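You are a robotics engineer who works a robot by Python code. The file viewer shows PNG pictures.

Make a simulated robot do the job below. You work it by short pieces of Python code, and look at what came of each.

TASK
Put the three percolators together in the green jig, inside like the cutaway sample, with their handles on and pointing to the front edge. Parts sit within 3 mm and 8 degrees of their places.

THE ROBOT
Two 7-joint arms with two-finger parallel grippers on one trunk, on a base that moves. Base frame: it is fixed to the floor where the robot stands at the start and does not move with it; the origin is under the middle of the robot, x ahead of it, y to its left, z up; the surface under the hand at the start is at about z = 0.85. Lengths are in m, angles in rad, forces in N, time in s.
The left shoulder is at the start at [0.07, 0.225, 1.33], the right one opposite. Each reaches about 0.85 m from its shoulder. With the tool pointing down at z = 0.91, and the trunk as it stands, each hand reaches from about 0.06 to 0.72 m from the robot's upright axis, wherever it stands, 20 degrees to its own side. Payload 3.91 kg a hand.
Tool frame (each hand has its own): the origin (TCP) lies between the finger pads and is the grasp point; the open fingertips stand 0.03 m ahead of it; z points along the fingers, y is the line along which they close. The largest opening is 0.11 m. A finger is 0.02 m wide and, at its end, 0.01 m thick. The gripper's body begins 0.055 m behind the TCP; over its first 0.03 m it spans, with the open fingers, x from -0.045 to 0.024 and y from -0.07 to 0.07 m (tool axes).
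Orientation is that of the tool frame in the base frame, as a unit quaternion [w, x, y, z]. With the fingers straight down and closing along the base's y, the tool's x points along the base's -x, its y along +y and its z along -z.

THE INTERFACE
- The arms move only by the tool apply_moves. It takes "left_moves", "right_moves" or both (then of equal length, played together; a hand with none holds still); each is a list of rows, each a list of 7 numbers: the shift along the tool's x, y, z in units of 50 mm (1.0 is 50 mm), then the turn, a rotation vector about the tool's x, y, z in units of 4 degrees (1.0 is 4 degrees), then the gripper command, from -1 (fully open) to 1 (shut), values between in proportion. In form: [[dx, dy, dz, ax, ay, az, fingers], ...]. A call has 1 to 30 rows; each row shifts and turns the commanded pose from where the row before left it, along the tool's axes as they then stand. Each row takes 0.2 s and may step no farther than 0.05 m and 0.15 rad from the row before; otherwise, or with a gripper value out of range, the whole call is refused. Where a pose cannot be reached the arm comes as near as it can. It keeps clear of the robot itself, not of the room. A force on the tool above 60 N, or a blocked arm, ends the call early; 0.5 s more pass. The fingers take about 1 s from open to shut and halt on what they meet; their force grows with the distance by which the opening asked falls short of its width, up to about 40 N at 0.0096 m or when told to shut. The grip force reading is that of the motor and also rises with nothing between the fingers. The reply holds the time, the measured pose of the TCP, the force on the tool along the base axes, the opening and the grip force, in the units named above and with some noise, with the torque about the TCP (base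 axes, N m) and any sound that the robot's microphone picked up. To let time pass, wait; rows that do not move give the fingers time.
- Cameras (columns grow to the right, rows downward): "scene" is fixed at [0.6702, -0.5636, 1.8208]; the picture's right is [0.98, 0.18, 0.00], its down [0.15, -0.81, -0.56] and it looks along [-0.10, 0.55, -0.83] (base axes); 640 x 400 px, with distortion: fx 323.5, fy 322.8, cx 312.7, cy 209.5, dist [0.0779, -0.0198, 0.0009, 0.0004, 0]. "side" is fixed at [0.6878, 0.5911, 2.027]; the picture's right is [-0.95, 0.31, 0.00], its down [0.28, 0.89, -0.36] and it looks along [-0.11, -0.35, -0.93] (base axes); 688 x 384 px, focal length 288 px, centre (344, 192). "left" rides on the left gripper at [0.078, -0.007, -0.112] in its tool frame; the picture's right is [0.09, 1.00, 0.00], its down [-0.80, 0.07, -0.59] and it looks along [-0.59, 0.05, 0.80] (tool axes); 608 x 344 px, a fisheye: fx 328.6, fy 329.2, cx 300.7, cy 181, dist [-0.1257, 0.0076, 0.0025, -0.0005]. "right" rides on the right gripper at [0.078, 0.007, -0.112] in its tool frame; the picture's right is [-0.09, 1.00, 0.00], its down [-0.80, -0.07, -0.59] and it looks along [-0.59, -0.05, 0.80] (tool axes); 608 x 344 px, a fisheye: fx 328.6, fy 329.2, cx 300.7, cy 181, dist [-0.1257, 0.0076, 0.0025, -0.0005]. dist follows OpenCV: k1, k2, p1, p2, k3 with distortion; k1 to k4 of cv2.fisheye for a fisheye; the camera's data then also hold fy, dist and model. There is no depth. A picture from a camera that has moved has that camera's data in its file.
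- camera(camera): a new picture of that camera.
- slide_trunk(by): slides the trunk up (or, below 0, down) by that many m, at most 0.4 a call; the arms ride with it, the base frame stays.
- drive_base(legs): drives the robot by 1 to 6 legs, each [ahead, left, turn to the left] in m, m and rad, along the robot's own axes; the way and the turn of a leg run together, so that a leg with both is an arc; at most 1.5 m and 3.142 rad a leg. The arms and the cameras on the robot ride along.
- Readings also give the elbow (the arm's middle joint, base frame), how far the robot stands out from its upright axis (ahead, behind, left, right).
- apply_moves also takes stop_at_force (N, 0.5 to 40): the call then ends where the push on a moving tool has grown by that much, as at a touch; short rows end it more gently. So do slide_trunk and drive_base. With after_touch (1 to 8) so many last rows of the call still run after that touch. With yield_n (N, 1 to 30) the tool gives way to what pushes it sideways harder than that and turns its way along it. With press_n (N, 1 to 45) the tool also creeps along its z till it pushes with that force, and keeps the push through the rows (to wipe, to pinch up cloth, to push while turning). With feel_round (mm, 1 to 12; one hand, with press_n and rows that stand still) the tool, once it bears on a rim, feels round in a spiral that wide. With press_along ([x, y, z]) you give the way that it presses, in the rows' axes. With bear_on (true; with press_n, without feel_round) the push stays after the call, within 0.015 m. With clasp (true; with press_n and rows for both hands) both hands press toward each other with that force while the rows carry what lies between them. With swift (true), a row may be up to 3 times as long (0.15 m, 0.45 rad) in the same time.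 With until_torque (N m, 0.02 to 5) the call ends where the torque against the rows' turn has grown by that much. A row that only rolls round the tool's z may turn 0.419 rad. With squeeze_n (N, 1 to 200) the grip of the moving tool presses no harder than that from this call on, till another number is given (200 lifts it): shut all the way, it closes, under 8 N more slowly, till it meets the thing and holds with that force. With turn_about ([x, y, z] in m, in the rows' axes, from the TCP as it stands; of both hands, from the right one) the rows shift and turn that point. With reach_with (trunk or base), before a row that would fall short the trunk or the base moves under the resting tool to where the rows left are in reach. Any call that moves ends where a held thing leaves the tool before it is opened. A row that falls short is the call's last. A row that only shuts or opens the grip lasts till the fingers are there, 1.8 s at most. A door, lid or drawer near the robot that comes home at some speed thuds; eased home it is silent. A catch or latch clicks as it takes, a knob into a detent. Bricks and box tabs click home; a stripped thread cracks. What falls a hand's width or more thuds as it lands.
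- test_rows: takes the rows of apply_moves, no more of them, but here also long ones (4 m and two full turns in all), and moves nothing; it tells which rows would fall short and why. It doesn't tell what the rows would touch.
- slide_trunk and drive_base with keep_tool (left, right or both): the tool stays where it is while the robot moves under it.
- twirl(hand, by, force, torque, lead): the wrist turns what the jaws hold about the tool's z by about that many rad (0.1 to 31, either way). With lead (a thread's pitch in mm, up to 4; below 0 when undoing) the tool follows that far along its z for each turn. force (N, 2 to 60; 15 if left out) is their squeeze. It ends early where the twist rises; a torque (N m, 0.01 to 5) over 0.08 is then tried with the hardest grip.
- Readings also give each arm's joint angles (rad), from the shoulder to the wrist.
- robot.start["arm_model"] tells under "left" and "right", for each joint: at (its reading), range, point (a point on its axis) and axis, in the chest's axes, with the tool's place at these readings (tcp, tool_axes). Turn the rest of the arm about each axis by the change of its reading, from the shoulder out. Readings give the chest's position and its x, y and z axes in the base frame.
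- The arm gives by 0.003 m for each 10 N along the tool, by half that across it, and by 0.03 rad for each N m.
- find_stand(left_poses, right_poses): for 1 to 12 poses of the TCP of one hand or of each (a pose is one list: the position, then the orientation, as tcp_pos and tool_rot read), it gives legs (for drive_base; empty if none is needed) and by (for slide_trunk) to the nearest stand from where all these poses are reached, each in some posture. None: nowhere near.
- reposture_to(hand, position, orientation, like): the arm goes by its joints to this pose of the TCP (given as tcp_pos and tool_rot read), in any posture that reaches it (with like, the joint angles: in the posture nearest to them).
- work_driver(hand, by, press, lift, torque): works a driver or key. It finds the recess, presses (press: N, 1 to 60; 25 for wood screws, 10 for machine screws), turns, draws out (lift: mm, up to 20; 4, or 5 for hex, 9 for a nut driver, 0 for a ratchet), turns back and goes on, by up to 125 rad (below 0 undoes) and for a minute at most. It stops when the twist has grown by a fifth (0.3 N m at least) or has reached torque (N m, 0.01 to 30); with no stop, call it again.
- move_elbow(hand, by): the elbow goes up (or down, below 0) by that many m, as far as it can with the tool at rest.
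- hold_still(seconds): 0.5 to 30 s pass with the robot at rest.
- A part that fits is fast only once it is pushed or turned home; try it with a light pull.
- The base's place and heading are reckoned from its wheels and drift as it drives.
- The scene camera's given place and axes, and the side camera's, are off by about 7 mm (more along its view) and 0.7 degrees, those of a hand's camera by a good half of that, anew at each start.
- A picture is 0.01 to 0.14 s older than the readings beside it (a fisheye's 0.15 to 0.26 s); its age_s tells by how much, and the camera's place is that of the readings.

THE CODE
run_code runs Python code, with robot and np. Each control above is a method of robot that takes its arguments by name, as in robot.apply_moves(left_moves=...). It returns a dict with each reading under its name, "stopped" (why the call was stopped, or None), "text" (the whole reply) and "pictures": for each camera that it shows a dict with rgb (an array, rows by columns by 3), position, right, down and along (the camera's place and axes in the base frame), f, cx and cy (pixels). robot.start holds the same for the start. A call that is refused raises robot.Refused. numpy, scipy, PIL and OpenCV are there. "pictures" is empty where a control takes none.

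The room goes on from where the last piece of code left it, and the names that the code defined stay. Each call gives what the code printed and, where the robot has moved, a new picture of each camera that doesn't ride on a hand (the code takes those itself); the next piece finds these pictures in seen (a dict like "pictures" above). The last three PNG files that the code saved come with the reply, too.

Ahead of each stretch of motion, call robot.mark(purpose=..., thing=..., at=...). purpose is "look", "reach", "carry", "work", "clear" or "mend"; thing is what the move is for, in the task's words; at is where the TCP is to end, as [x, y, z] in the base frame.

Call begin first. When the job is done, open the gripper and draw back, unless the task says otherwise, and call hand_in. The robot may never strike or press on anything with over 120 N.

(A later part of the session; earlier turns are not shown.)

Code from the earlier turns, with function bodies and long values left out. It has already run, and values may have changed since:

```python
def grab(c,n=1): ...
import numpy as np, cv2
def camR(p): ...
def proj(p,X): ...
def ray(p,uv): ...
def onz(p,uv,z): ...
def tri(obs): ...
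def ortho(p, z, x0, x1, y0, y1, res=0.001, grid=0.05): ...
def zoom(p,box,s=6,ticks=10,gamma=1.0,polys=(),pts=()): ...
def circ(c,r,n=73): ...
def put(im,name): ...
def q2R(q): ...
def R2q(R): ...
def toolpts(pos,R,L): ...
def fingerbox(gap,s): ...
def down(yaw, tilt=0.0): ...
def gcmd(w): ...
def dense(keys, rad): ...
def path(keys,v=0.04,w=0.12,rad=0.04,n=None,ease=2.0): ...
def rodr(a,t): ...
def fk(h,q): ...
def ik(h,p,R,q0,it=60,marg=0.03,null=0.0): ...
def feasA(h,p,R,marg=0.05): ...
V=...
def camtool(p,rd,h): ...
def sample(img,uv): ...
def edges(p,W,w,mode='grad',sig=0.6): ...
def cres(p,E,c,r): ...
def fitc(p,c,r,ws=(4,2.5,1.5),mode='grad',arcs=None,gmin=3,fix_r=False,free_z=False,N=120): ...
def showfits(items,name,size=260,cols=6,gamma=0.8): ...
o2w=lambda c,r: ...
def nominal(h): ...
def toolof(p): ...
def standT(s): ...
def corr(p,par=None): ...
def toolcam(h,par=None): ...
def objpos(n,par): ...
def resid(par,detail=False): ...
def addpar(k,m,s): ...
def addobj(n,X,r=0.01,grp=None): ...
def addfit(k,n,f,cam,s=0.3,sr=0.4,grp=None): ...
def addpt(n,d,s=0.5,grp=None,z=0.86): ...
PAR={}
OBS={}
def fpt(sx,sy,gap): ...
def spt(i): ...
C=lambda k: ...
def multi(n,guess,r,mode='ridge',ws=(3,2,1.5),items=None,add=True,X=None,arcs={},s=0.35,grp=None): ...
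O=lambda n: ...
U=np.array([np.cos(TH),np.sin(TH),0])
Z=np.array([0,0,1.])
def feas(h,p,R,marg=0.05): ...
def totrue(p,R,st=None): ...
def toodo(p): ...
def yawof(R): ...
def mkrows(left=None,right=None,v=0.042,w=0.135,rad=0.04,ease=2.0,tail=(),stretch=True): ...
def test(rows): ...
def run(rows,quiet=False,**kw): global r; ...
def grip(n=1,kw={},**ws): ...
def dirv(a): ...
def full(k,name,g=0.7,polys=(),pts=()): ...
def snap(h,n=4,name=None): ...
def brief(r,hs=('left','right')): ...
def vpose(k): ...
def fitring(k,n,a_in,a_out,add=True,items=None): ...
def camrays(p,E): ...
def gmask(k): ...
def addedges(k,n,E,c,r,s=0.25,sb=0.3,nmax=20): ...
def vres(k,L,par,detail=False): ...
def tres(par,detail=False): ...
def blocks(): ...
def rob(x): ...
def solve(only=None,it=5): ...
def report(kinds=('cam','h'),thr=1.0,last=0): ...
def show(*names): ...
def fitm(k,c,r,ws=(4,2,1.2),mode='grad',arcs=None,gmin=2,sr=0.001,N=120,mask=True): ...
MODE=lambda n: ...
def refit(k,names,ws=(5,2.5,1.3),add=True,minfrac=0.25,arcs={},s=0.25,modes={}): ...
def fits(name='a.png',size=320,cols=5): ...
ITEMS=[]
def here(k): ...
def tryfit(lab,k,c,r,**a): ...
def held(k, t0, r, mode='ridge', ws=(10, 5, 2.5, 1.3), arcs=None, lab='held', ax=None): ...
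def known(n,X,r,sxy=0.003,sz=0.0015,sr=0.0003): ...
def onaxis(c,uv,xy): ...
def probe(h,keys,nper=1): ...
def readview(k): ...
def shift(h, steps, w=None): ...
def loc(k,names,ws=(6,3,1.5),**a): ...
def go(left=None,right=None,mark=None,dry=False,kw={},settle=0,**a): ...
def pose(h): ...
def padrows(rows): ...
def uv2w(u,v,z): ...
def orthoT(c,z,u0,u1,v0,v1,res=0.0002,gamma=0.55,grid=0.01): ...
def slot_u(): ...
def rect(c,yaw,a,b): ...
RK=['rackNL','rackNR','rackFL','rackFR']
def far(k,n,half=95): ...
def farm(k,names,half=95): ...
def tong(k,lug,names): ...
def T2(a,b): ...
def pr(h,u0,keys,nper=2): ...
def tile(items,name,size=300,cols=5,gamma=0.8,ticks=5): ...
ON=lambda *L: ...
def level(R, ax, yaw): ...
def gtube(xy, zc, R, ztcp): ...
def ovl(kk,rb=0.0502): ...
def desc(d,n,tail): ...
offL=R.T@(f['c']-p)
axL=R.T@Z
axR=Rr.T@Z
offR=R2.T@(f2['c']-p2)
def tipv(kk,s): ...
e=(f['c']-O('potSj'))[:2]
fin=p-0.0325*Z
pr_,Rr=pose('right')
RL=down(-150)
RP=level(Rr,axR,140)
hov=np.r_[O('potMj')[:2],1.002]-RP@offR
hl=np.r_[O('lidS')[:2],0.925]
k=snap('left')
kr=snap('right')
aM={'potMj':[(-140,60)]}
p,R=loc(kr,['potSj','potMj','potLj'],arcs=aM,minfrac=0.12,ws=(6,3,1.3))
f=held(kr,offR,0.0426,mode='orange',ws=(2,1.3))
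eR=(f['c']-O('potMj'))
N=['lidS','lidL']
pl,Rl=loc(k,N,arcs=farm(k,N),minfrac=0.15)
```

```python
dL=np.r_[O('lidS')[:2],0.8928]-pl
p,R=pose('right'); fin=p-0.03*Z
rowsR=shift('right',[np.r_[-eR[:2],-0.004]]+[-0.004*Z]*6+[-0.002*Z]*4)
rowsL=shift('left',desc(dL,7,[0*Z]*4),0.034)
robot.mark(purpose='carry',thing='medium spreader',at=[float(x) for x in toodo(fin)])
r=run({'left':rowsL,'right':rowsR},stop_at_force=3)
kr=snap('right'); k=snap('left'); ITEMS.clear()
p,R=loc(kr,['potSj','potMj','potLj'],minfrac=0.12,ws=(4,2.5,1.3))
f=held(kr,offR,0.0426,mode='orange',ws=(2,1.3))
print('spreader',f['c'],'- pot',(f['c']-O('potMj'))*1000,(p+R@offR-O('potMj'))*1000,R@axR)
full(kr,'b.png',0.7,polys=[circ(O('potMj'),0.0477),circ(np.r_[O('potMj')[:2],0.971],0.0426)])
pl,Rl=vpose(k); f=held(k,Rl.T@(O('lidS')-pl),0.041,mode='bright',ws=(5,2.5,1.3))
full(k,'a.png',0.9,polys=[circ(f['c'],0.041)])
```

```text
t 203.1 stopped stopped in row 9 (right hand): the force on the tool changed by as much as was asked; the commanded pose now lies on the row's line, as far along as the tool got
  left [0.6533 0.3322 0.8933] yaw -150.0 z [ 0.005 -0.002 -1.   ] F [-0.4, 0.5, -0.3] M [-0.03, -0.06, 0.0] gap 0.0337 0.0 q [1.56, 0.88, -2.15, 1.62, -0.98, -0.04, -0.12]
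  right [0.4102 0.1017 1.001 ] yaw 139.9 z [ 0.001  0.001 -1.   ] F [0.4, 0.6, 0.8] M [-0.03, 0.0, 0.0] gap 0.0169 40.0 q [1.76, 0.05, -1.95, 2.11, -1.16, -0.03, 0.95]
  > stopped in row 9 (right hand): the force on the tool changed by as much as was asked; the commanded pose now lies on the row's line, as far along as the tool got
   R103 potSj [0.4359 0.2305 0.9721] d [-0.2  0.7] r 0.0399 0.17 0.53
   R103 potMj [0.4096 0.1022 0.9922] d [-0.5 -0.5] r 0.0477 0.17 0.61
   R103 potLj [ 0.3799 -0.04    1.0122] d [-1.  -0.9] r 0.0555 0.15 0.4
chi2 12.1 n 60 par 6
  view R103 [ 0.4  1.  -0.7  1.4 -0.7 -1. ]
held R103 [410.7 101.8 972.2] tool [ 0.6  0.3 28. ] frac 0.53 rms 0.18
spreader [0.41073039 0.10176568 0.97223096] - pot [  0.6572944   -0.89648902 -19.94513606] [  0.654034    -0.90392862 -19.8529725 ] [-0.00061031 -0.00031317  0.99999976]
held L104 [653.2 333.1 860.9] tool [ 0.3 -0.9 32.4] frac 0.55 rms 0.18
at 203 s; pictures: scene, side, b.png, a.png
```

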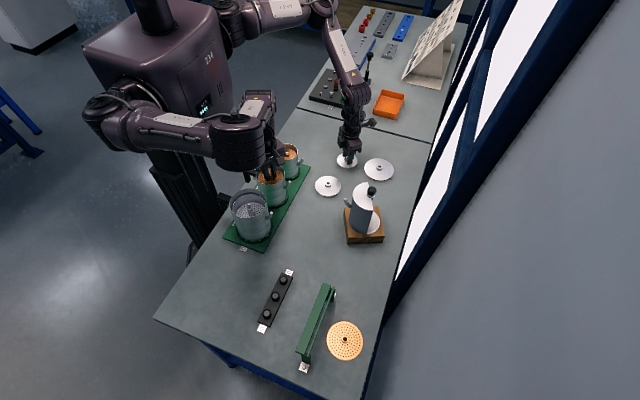

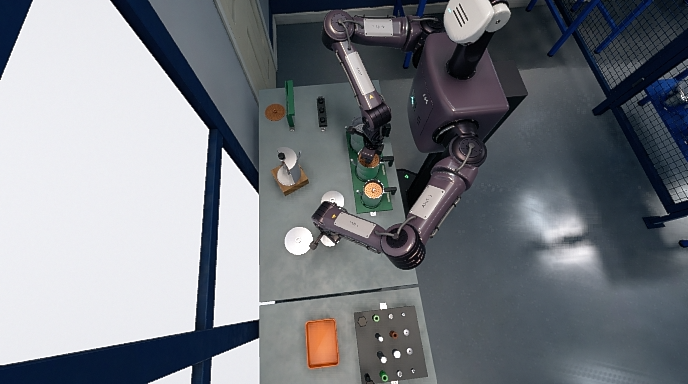

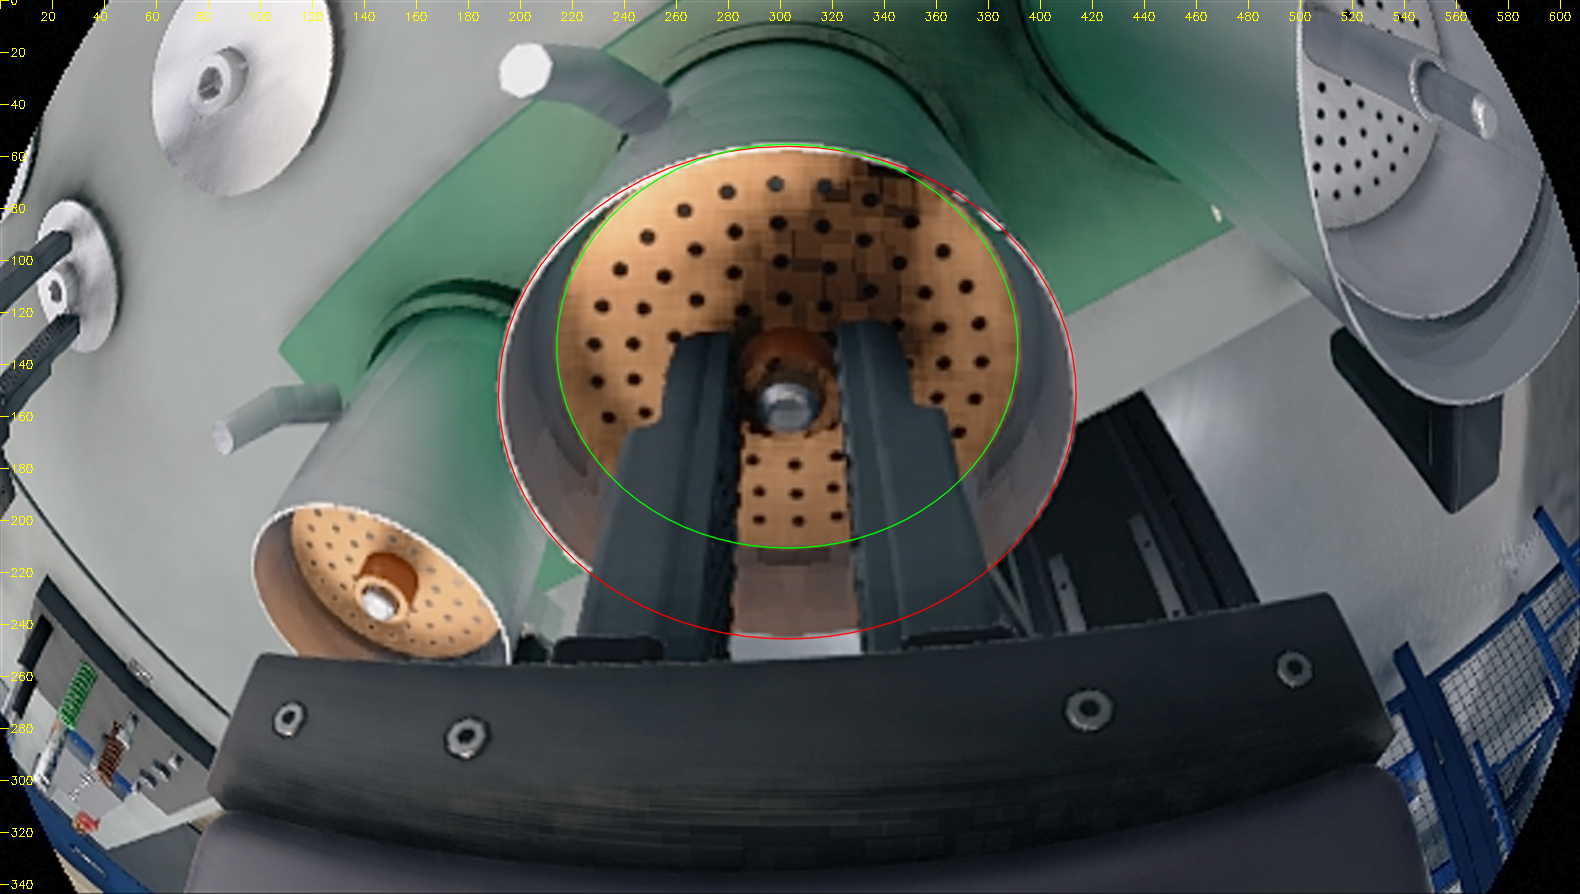

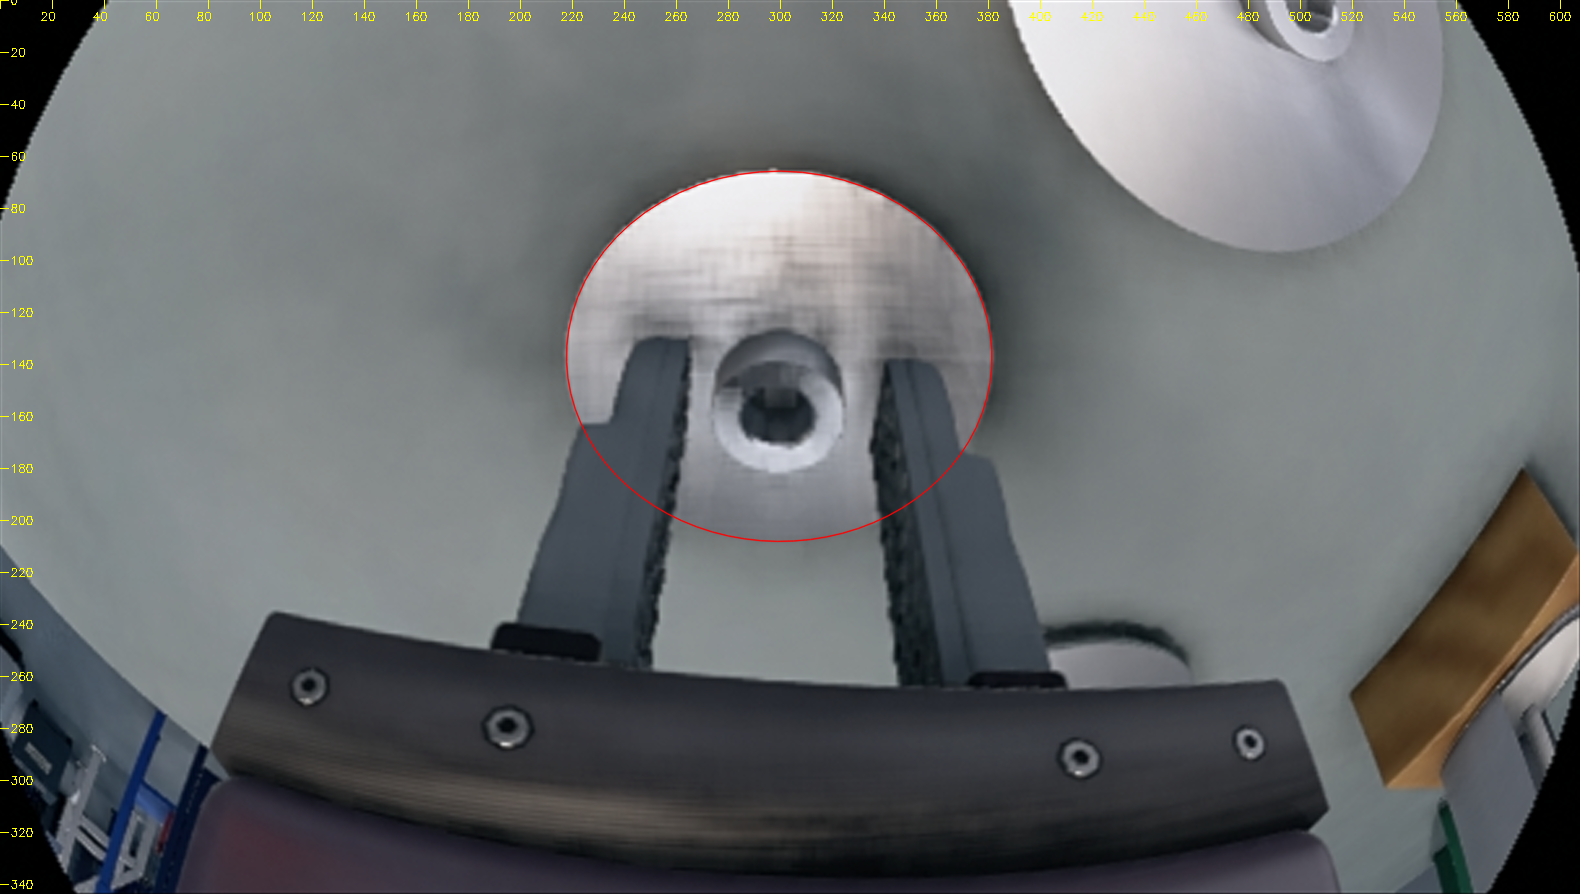

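```python
pl,Rl=pose('left'); pr_,Rr=pose('right')
robot.mark(purpose='reach',thing='small lid',at=[float(x) for x in toodo(pl)])
r=run({'left':shift('left',[-0.0006*Z],0.0),'right':shift('right',[0*Z],0.028)}) if False else grip(left=0.0,right=0.028)
k=snap('left'); ITEMS.clear(); p,R=vpose(k)
f=held(k,[0.0003,0,0.0324],0.041,mode='bright',ws=(4,2.5,1.3)); offL=R.T@(f['c']-p); axL=R.T@Z; kg=k
pl,Rl=pose('left'); pr_,Rr=pose('right')
RP=level(Rl,axL,-150); hov=np.r_[O('potSj')[:2],0.972+0.0075+0.008]-RP@offL
RT=down(168.3,-8); gL=gtube(O('sprL'),0.860,RT,0.8835); print(gL,hov)
print(probe('right',[(pr_+0.06*Z,Rr),(uv2w(0.55,-0.05,1.065),down(155,-3)),(gL+0.15*Z,RT),(gL+0.06*Z,RT),(gL-0.003*Z,RT)],6))
rows=go(left=[(pl+0.115*Z-0.02*U,Rl,0.0),(hov+0.02*Z,RP),(hov,RP)],
     right=[(pr_+0.075*Z,Rr,0.028),(uv2w(0.55,-0.05,1.07),down(155,-3)),(gL+0.16*Z,RT),(gL+0.075*Z,RT)],
     rad={'left':[0.07,0.018],'right':[0.025,0.1,0.05]},settle=2,dry=True)
```

```text
t 203.9 stopped None
  left [0.6513 0.3328 0.8928] yaw -150.0 z [ 0.004 -0.002 -1.   ] F [-0.3, -0.5, 1.1] M [-0.02, 0.01, -0.07] gap 0.0229 40.4 q [1.56, 0.88, -2.15, 1.62, -0.98, -0.04, -0.12]
  right [0.4105 0.1015 1.001 ] yaw 139.9 z [ 0.     0.001 -1.   ] F [0.6, 0.2, 1.7] M [-0.01, -0.01, 0.02] gap 0.028 0.1 q [1.76, 0.05, -1.95, 2.11, -1.16, -0.03, 0.94]
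held L105 [651.9 333.  860.7] tool [ 0.6 -0.1 32.1] frac 0.54 rms 0.17
[ 0.72565162 -0.34028094  0.8835    ] [0.43553741 0.22962886 1.01964782]
every row is in reach
rows 21 every row is in reach
at 204 s; pictures: scene, side
```

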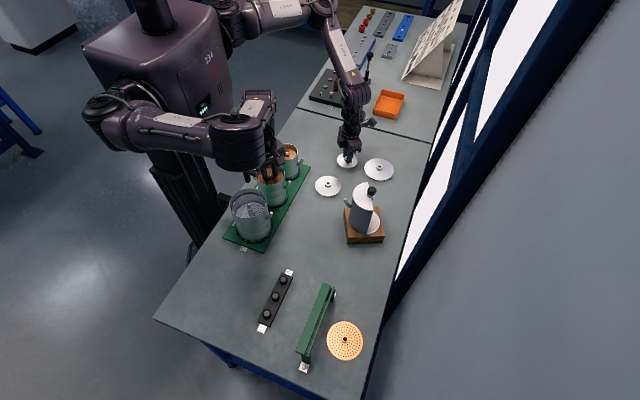

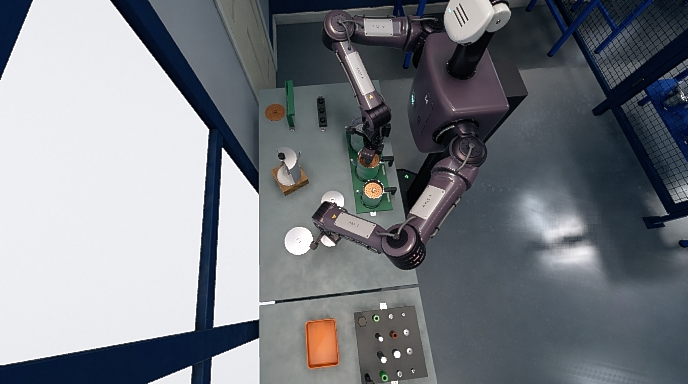

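```python
robot.mark(purpose='carry',thing='small lid',at=[float(x) for x in toodo(hov-0.0155*Z)])
r=run(rows)
k=snap('left'); kr=snap('right')
full(k,'a.png',0.8,polys=[circ(O(n),PAR['obj',n][3]) for n in ['potSj','potMj','potLj']])
full(kr,'b.png',0.8,polys=[circ(O(n),PAR['obj',n][3]) for n in ['sprL']],pts=[O(n) for n in RK])
```

```text
t 209.0 stopped None
  left [0.4363 0.2307 1.0186] yaw -150.0 z [ 0.004 -0.002 -1.   ] F [0.1, -0.4, -0.5] M [-0.01, -0.01, -0.01] gap 0.0229 39.8 q [1.8, 0.78, -2.04, 2.5, -1.26, -0.14, 0.81]
  right [ 0.7279 -0.3393  0.9583] yaw 168.2 z [ 0.136 -0.027 -0.99 ] F [-0.5, 0.2, -0.3] M [0.05, 0.0, 0.03] gap 0.028 0.0 q [1.55, 0.42, -2.21, 0.65, -0.98, 0.43, -1.16]
at 209 s; pictures: scene, side, a.png, b.png
```

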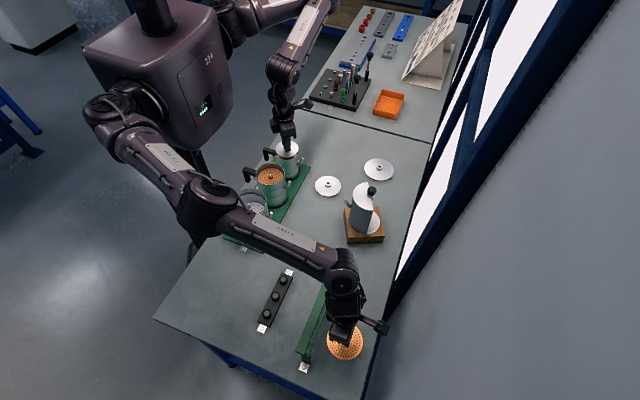

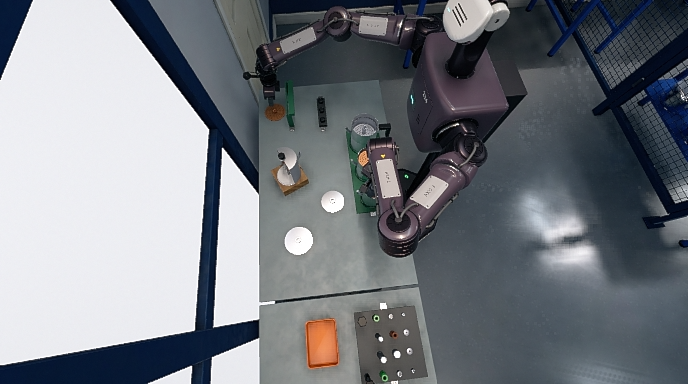

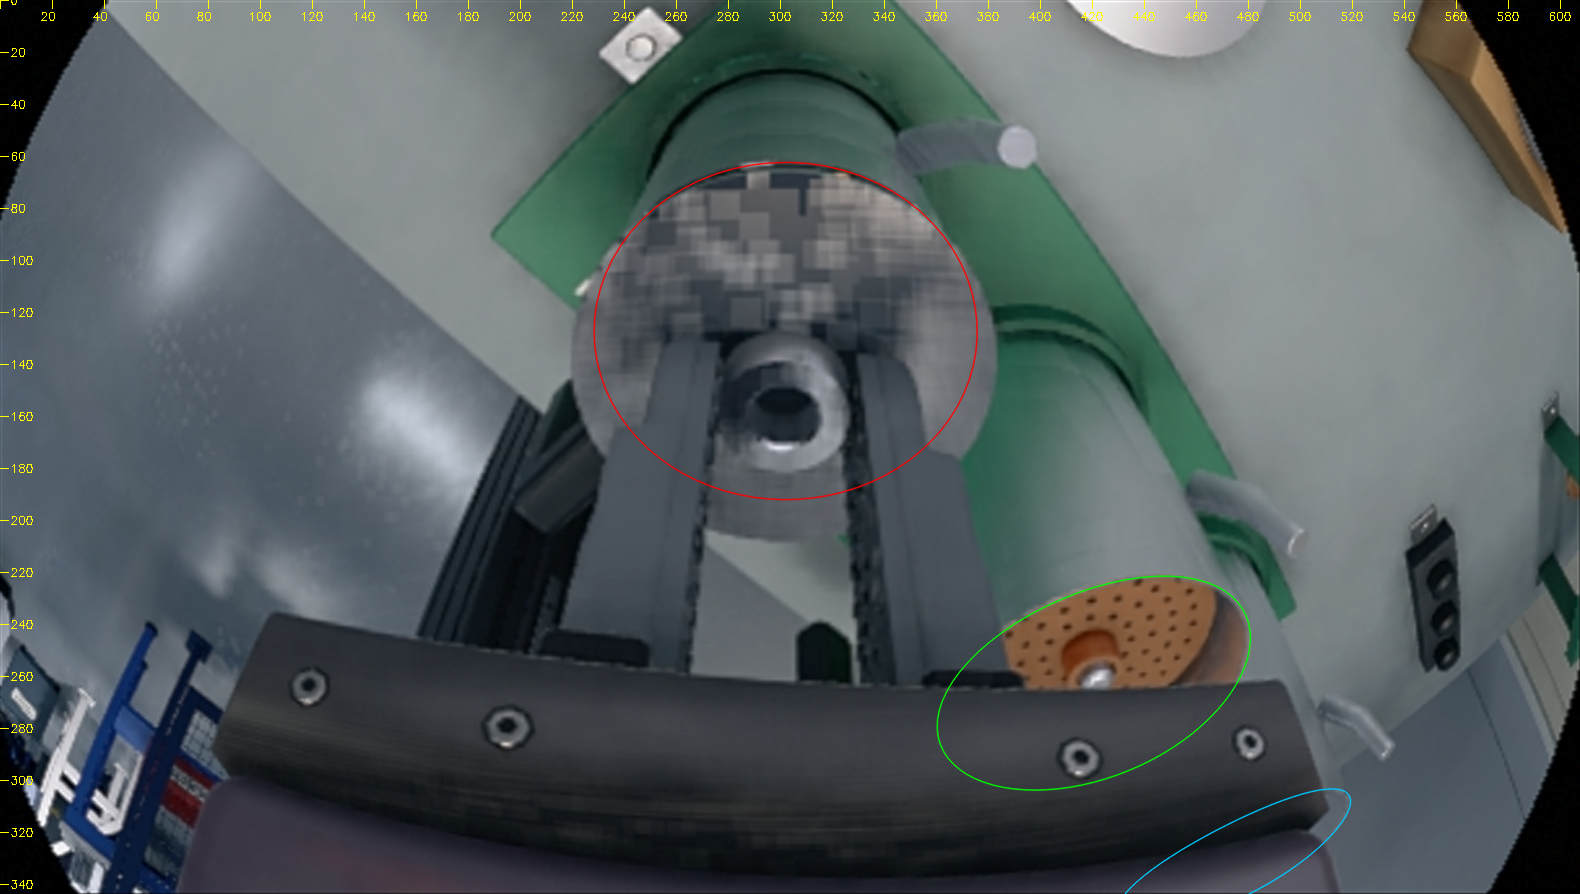

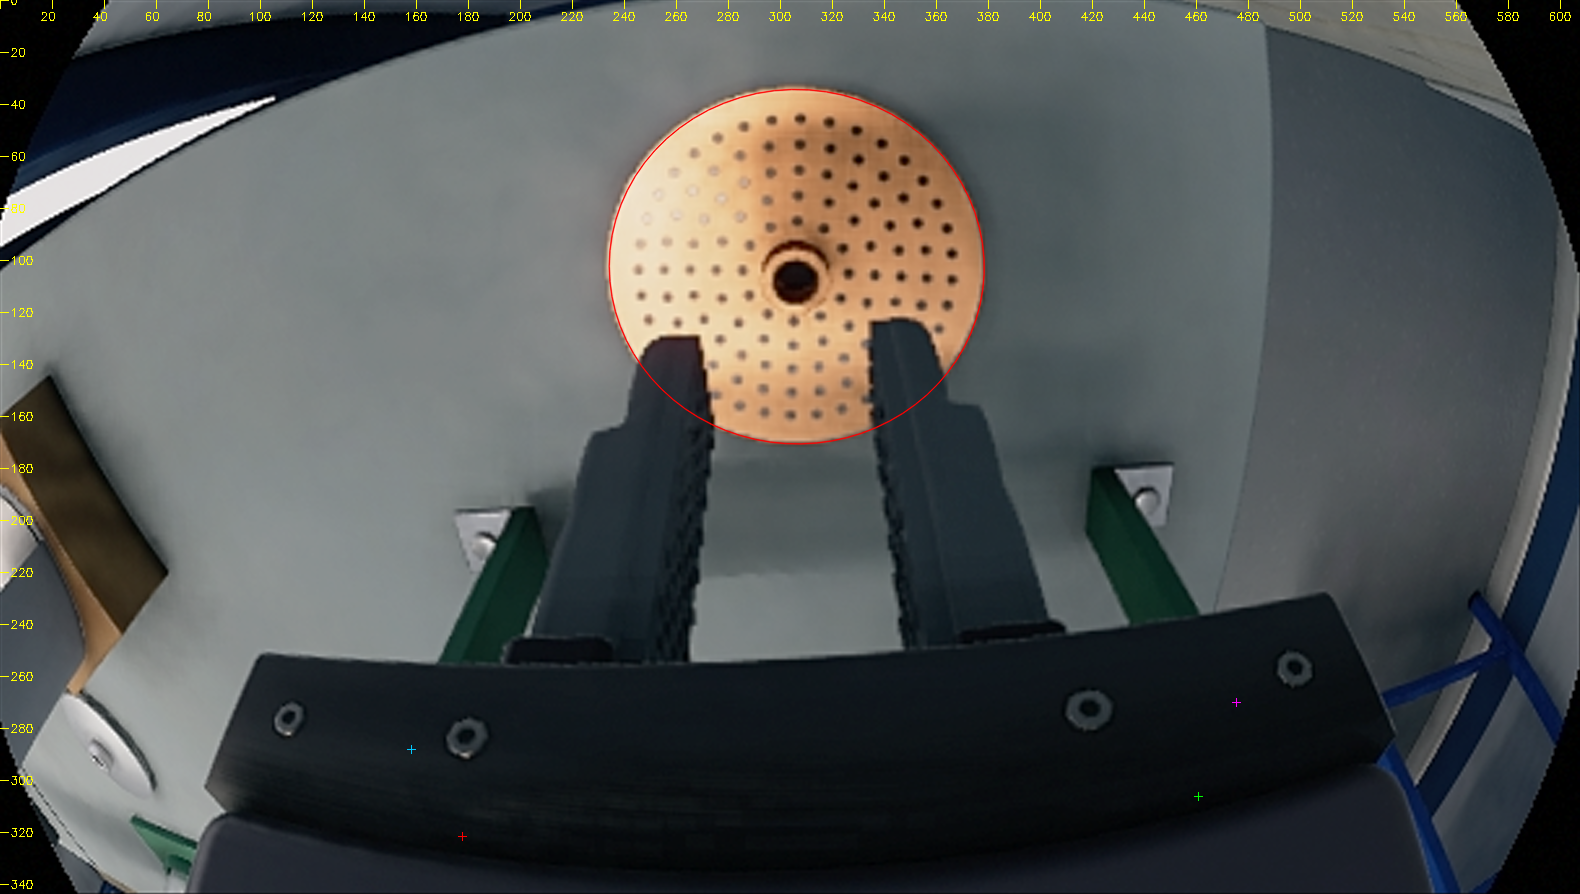

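```python
tile([('L98',(374,38),14),('L100',(390,51),14),('R102',(103,143),10),('R103',(86,168),10),('L80',(503,33),10),(k,(391,56),14),
      ('L98',(232,35),10),('L100',(224,42),10),('L63',(147,141),8),('L84',(17,136),8),(k,(246,18),10),(k,(190,90),8),
      ('R102',(219,14),14),('R103',(202,27),14),('L98',(528,169),10),('L100',(550,198),10),('L74',(373,119),10),(k,(499,208),10)],'a.png',size=266,cols=6,gamma=1.0)
print([(n,np.round(proj(C(k),O(n)),1)) for n in ['jigFL','jigBL','jigBR']])
```

```text
[('jigFL', array([188.5,  91.6])), ('jigBL', array([315.2, -27.5])), ('jigBR', array([498.6, 233.7]))]
at 209 s; pictures: a.png
```

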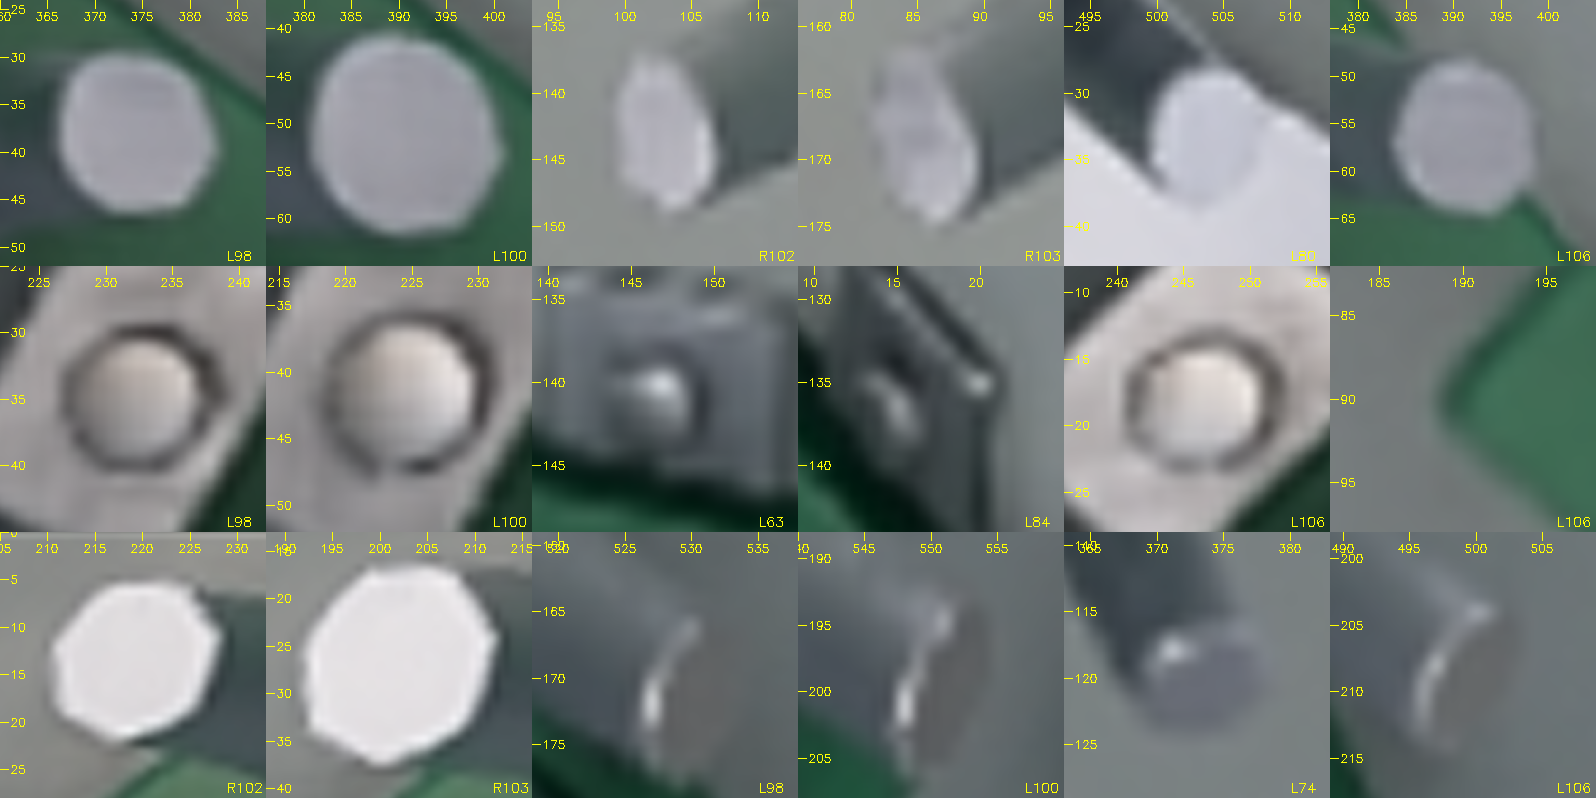

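```python
addpt('spS',{'L98':(374.2,38.1),'L100':(390.5,51.3),'R102':(103.0,143.1),'R103':(85.6,168.2),'L80':(503.7,33.3)},0.4)
addpt('scrL',{'L98':(232.5,35.1),'L100':(224.7,41.8),'L63':(146.8,141.5)},0.4)
addpt('spM',{'R102':(219.2,13.6),'R103':(202.0,27.0),'L98':(529.5,171.3),'L100':(550.5,200.8),'L74':(373.2,120.3)},0.6)
solve(only=ON(('obj','spS'),('obj','scrL'),('obj','spM'))); show('spS','scrL','spM')
addpt('spS',{k:(391.2,56.5)},0.4); addpt('scrL',{k:(246.6,18.2)},0.4); addpt('jigFL',{k:(188.0,90.3)},0.7); addpt('spM',{k:(499.4,209.5)},0.8)
ITEMS.clear()
p,R=loc(k,['potMj','lidM'],arcs=farm(k,['lidM']),minfrac=0.12,ws=(4,2.5,1.3))
print([l for l in vres(k,[(n,o) for (kk,n),o in OBS.items() if kk==k],PAR,True)])
f=held(k,offL,0.041,mode='grad',ws=(2,1.3))
eL=p+R@offL-O('potSj'); print('lid - pot',(f['c']-O('potSj'))*1000,eL*1000,R@axL)
p2,R2=vpose(kr); f2=held(kr,R2.T@(O('sprL')-p2),0.0506,mode='orange',ws=(4,2,1.3)); g=tryfit('sprL',kr,O('sprL'),0.0506,mode='orange')
fits('a.png')
put(zoom(C(k),(215,50,395,215),6,10,0.8,polys=[circ(O('potSj'),0.0397),circ(p+R@offL,0.041)]),'b.png')
```

```text
chi2 85.6 n 494 par 12
spS [498.4 216.2 964.1  10. ] +- [ 0.1  0.1  0.2 50. ]
scrL [449.4 295.1 856.5  10. ] +- [ 0.3  0.2  0.9 50. ]
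spM [479.9  87.4 984.1  10. ] +- [ 0.2  0.2  0.3 50. ]
   L106 potMj [0.41   0.1037 0.9922] d [-0.1  1.1] r 0.0476 0.25 0.26
   L106 lidM [0.5974 0.1927 0.8612] d [-0.5  0.9] r 0.0489 0.08 0.17
chi2 10.7 n 48 par 6
  view L106 [ 0.1 -0.9  0.2 -0.3  0.1 -0.4]
[('L106', 'spS', array([0.5 , 0.16])), ('L106', 'scrL', array([-0.24,  0.2 ])), ('L106', 'jigFL', array([-0.21,  0.86])), ('L106', 'spM', array([-0.22, -0.54])), ('L106', 'potMj', array([0.05, 0.4 ])), ('L106', 'lidM', array([0.09, 0.27]))]
held L106 [437.1 230.  986.7] tool [ 0.6 -0.  32.1] frac 0.48 rms 0.26
lid - pot [ 0.93407826  0.14989677 14.60983537] [ 0.89123563  0.14813199 14.56879435] [-0.00040475 -0.00059673  0.99999974]
held R107 [ 729.6 -340.5  854.7] tool [-12.5   1.  102.9] frac 0.75 rms 0.18
sprL [ 729.6 -340.5  854.6] r 50.63 rms 0.18 frac 0.75 tool [-12.6   1.  103. ]
at 209 s; pictures: a.png, b.png
```

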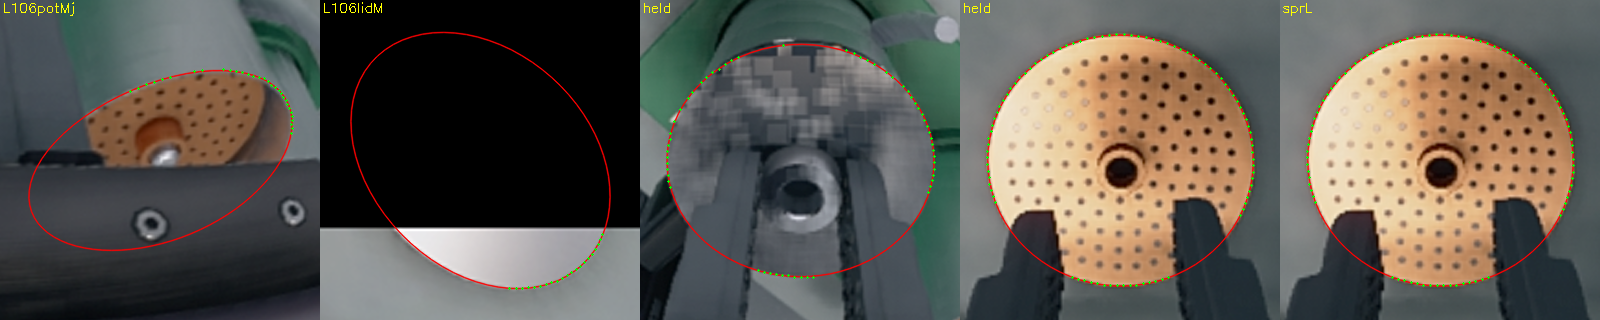

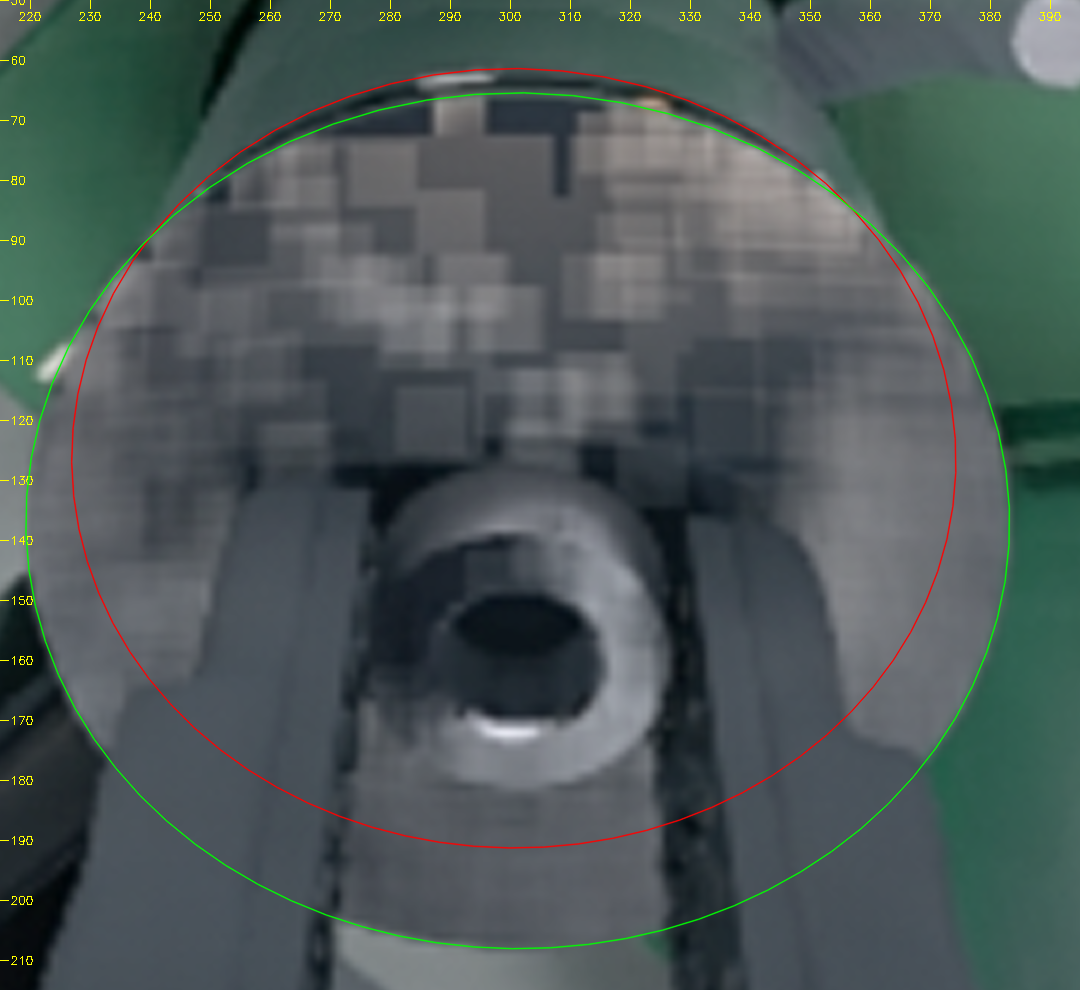

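```python
gL=gtube(f2['c'],0.860,RT,0.8838); dR=gL-p2; print(dR)
n=15
rowsR=shift('right',desc(dR,n,[0*Z]*3))
rowsL=shift('left',[np.r_[-eL[:2]/2,-0.001]]*2+[-0.0008*Z]*(n-2)+[-0.0012*Z]*3)
print(test({'left':rowsL,'right':rowsR}))
r=run({'left':rowsL,'right':rowsR},stop_at_force=4)
k=snap('left'); kr=snap('right'); ITEMS.clear()
full(k,'a.png',0.8,polys=[circ(O(n),PAR['obj',n][3]) for n in ['potSj','potMj']],pts=[O(n) for n in ['spS','spM','scrL','jigFL']])
p2,R2=vpose(kr); f2=held(kr,R2.T@(O('sprL')-p2),0.0506,mode='orange',ws=(5,2,1.3))
full(kr,'b.png',0.8)
```

```text
[-0.00161193 -0.00058299 -0.07450542]
every row is in reach
t 213.1 stopped stopped in row 18 (left hand): the force on the tool changed by as much as was asked; the commanded pose now lies on the row's line, as far along as the tool got
  left [0.4354 0.2296 1.0069] yaw -150.0 z [ 0.004 -0.003 -1.   ] F [-0.7, -0.8, -0.2] M [-0.05, -0.01, 0.02] gap 0.0229 39.6 q [1.77, 0.78, -2.06, 2.48, -1.24, -0.19, 0.79]
  right [ 0.7261 -0.3403  0.8844] yaw 168.3 z [ 0.135 -0.027 -0.99 ] F [-1.1, -0.4, 0.0] M [0.01, 0.01, -0.02] gap 0.028 0.2 q [1.33, 0.26, -2.32, 0.33, -0.83, 0.58, -1.12]
  > stopped in row 18 (left hand): the force on the tool changed by as much as was asked; the commanded pose now lies on the row's line, as far along as the tool got
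held R109 [ 729.4 -342.4  854.8] tool [-0.5  1.5 29.9] frac 0.7 rms 0.23
at 213 s; pictures: scene, side, a.png, b.png
```

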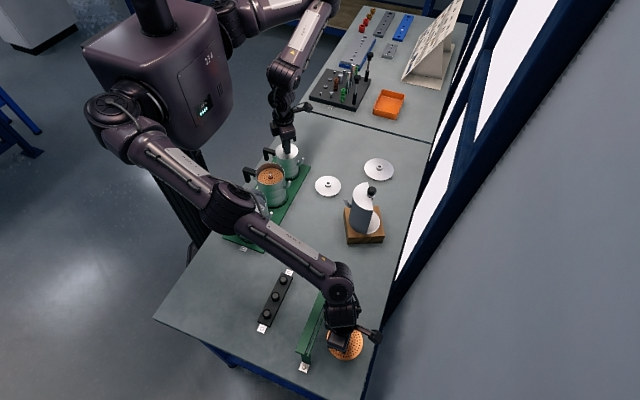

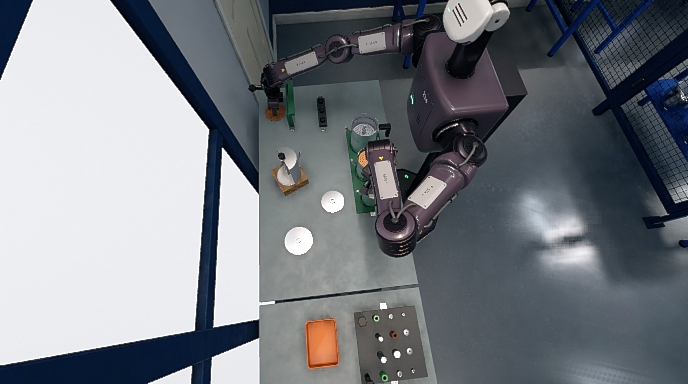

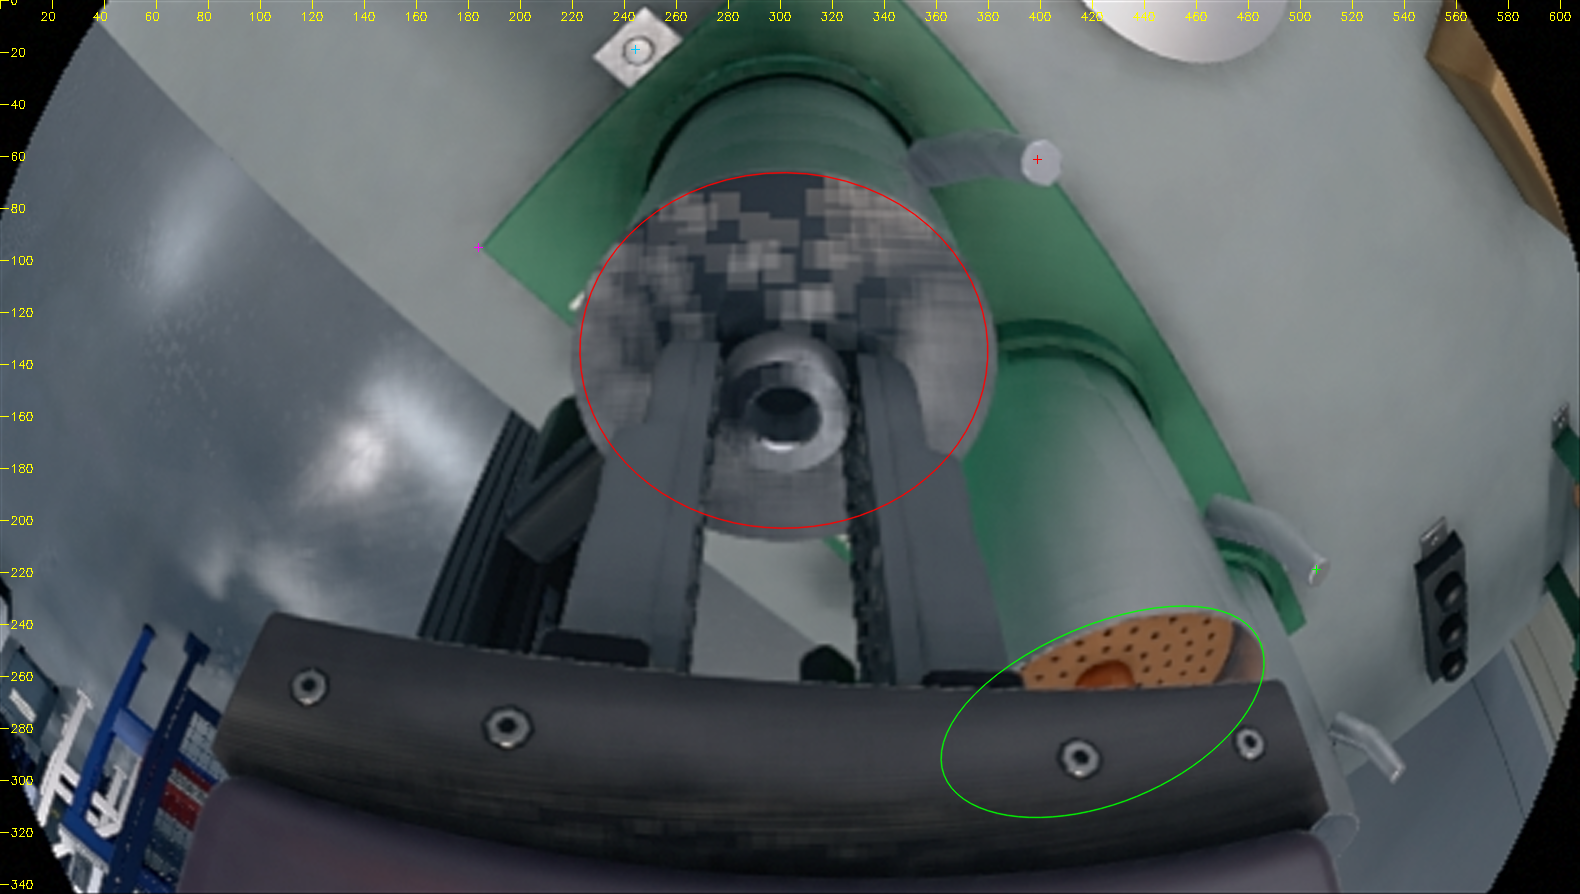

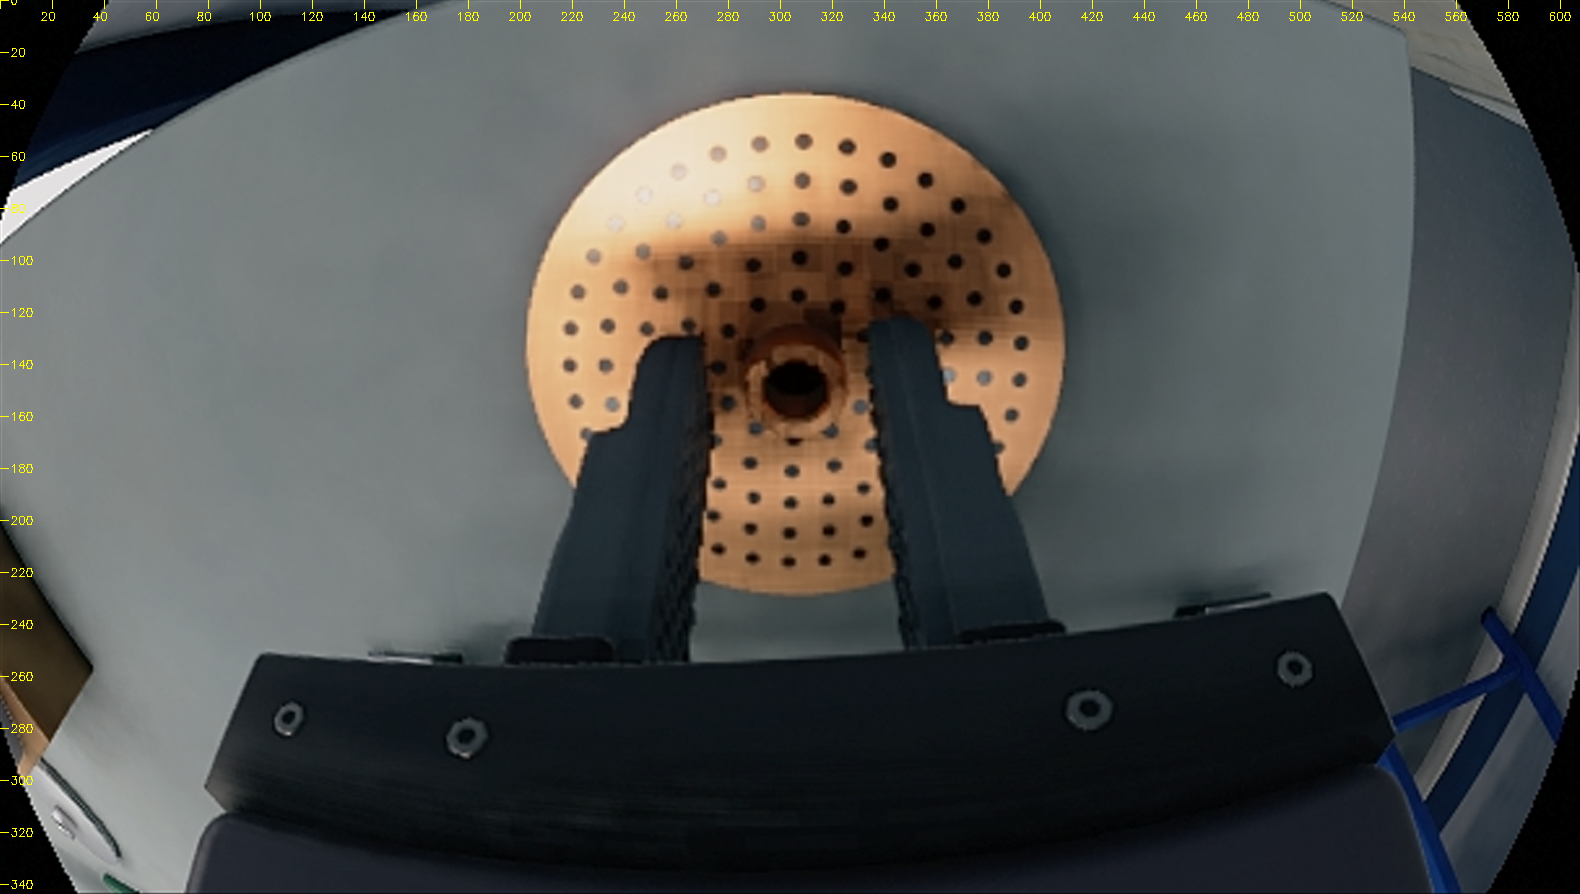

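```python
def autopt(k,n,k0,half=9,srch=6):
    # find landmark n in view k by matching its patch from view k0
    uv0=OBS[k0,n]['uv']; uv=proj(C(k),O(n)); s=np.linalg.norm(C(k0)['position']-O(n))/np.linalg.norm(C(k)['position']-O(n)); up=6
    def patch(kk,c,h,sc):
        g=np.arange(-h,h+1e-9,1/up); X,Y=np.meshgrid(g,g); return cv2.remap(V[kk]['rgb'],(c[0]+X/sc).astype(np.float32),(c[1]+Y/sc).astype(np.float32),cv2.INTER_CUBIC,borderMode=cv2.BORDER_REPLICATE)
    m=cv2.matchTemplate(patch(k,uv,half+srch,1),patch(k0,uv0,half,s),cv2.TM_CCOEFF_NORMED); _,q,_,l=cv2.minMaxLoc(m)
    out=uv+np.array(l)/up-srch; print('  ',n,np.round(out,1),'q',round(q,2))
    if q>0.75: addpt(n,{k:out},0.5)
    return out
for n in ['spS','scrL','jigFL','spM']: autopt(k,n,'L106',half=11 if n=='spS' else 7)
p,R=loc(k,['potMj','lidM'],arcs=farm(k,['lidM']),minfrac=0.12,ws=(4,2.5,1.3))
eL=p+R@offL-O('potSj'); print('lid - pot',eL*1000,R@axL); ITEMS.clear()
if eL[2]<0.0042:
    robot.mark(purpose='reach',thing='large spreader',at=[float(x) for x in toodo(pose('right')[0])])
    r=grip(left=0.035,right=0.0)
    k=snap('left'); kr=snap('right')
    p2,R2=vpose(kr); f2=held(kr,[-0.0005,0,0.0299],0.0506,mode='orange',ws=(5,2,1.3)); offR=R2.T@(f2['c']-p2); axR=R2.T@Z
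    p,R=vpose(k); f=held(k,offL,0.041,mode='grad',ws=(4,2,1.3))
    fits('a.png'); full(k,'b.png',0.8)
```

```text
spS [400.5  62.4] q 0.97
   scrL [245.4  19.3] q 0.91
   jigFL [184.7  94.7] q 0.99
   spM [507.8 220.8] q 0.89
   L108 potMj [0.4099 0.1003 0.9922] d [-0.2 -2.4] r 0.0475 0.25 0.22
   L108 lidM [0.598  0.1901 0.8612] d [ 0.2 -1.7] r 0.0489 0.1 0.18
chi2 14.1 n 48 par 6
  view L108 [-0.2  0.7 -0.8 -1.4  0.  -0.6]
lid - pot [-0.33737187  0.80556984  1.72272803] [ 0.00034717 -0.00072783  0.99999967]
t 214.6 stopped None
  left [0.4351 0.2288 1.0071] yaw -149.9 z [ 0.004 -0.003 -1.   ] F [-1.1, 0.5, -0.1] M [-0.01, 0.03, 0.04] gap 0.0348 0.0 q [1.76, 0.77, -2.06, 2.47, -1.24, -0.19, 0.79]
  right [ 0.725  -0.3397  0.8838] yaw 168.3 z [ 0.135 -0.027 -0.99 ] F [-0.8, 0.1, -0.8] M [-0.06, -0.03, 0.01] gap 0.0168 40.2 q [1.34, 0.28, -2.3, 0.35, -0.84, 0.56, -1.13]
held R111 [ 728.2 -340.6  853.8] tool [-0.9  0.2 30.2] frac 0.72 rms 0.2
held L110 [435.4 229.  975.1] tool [ 0.3 -0.2 32. ] frac 0.57 rms 0.27
at 215 s; pictures: scene, side, a.png, b.png
```

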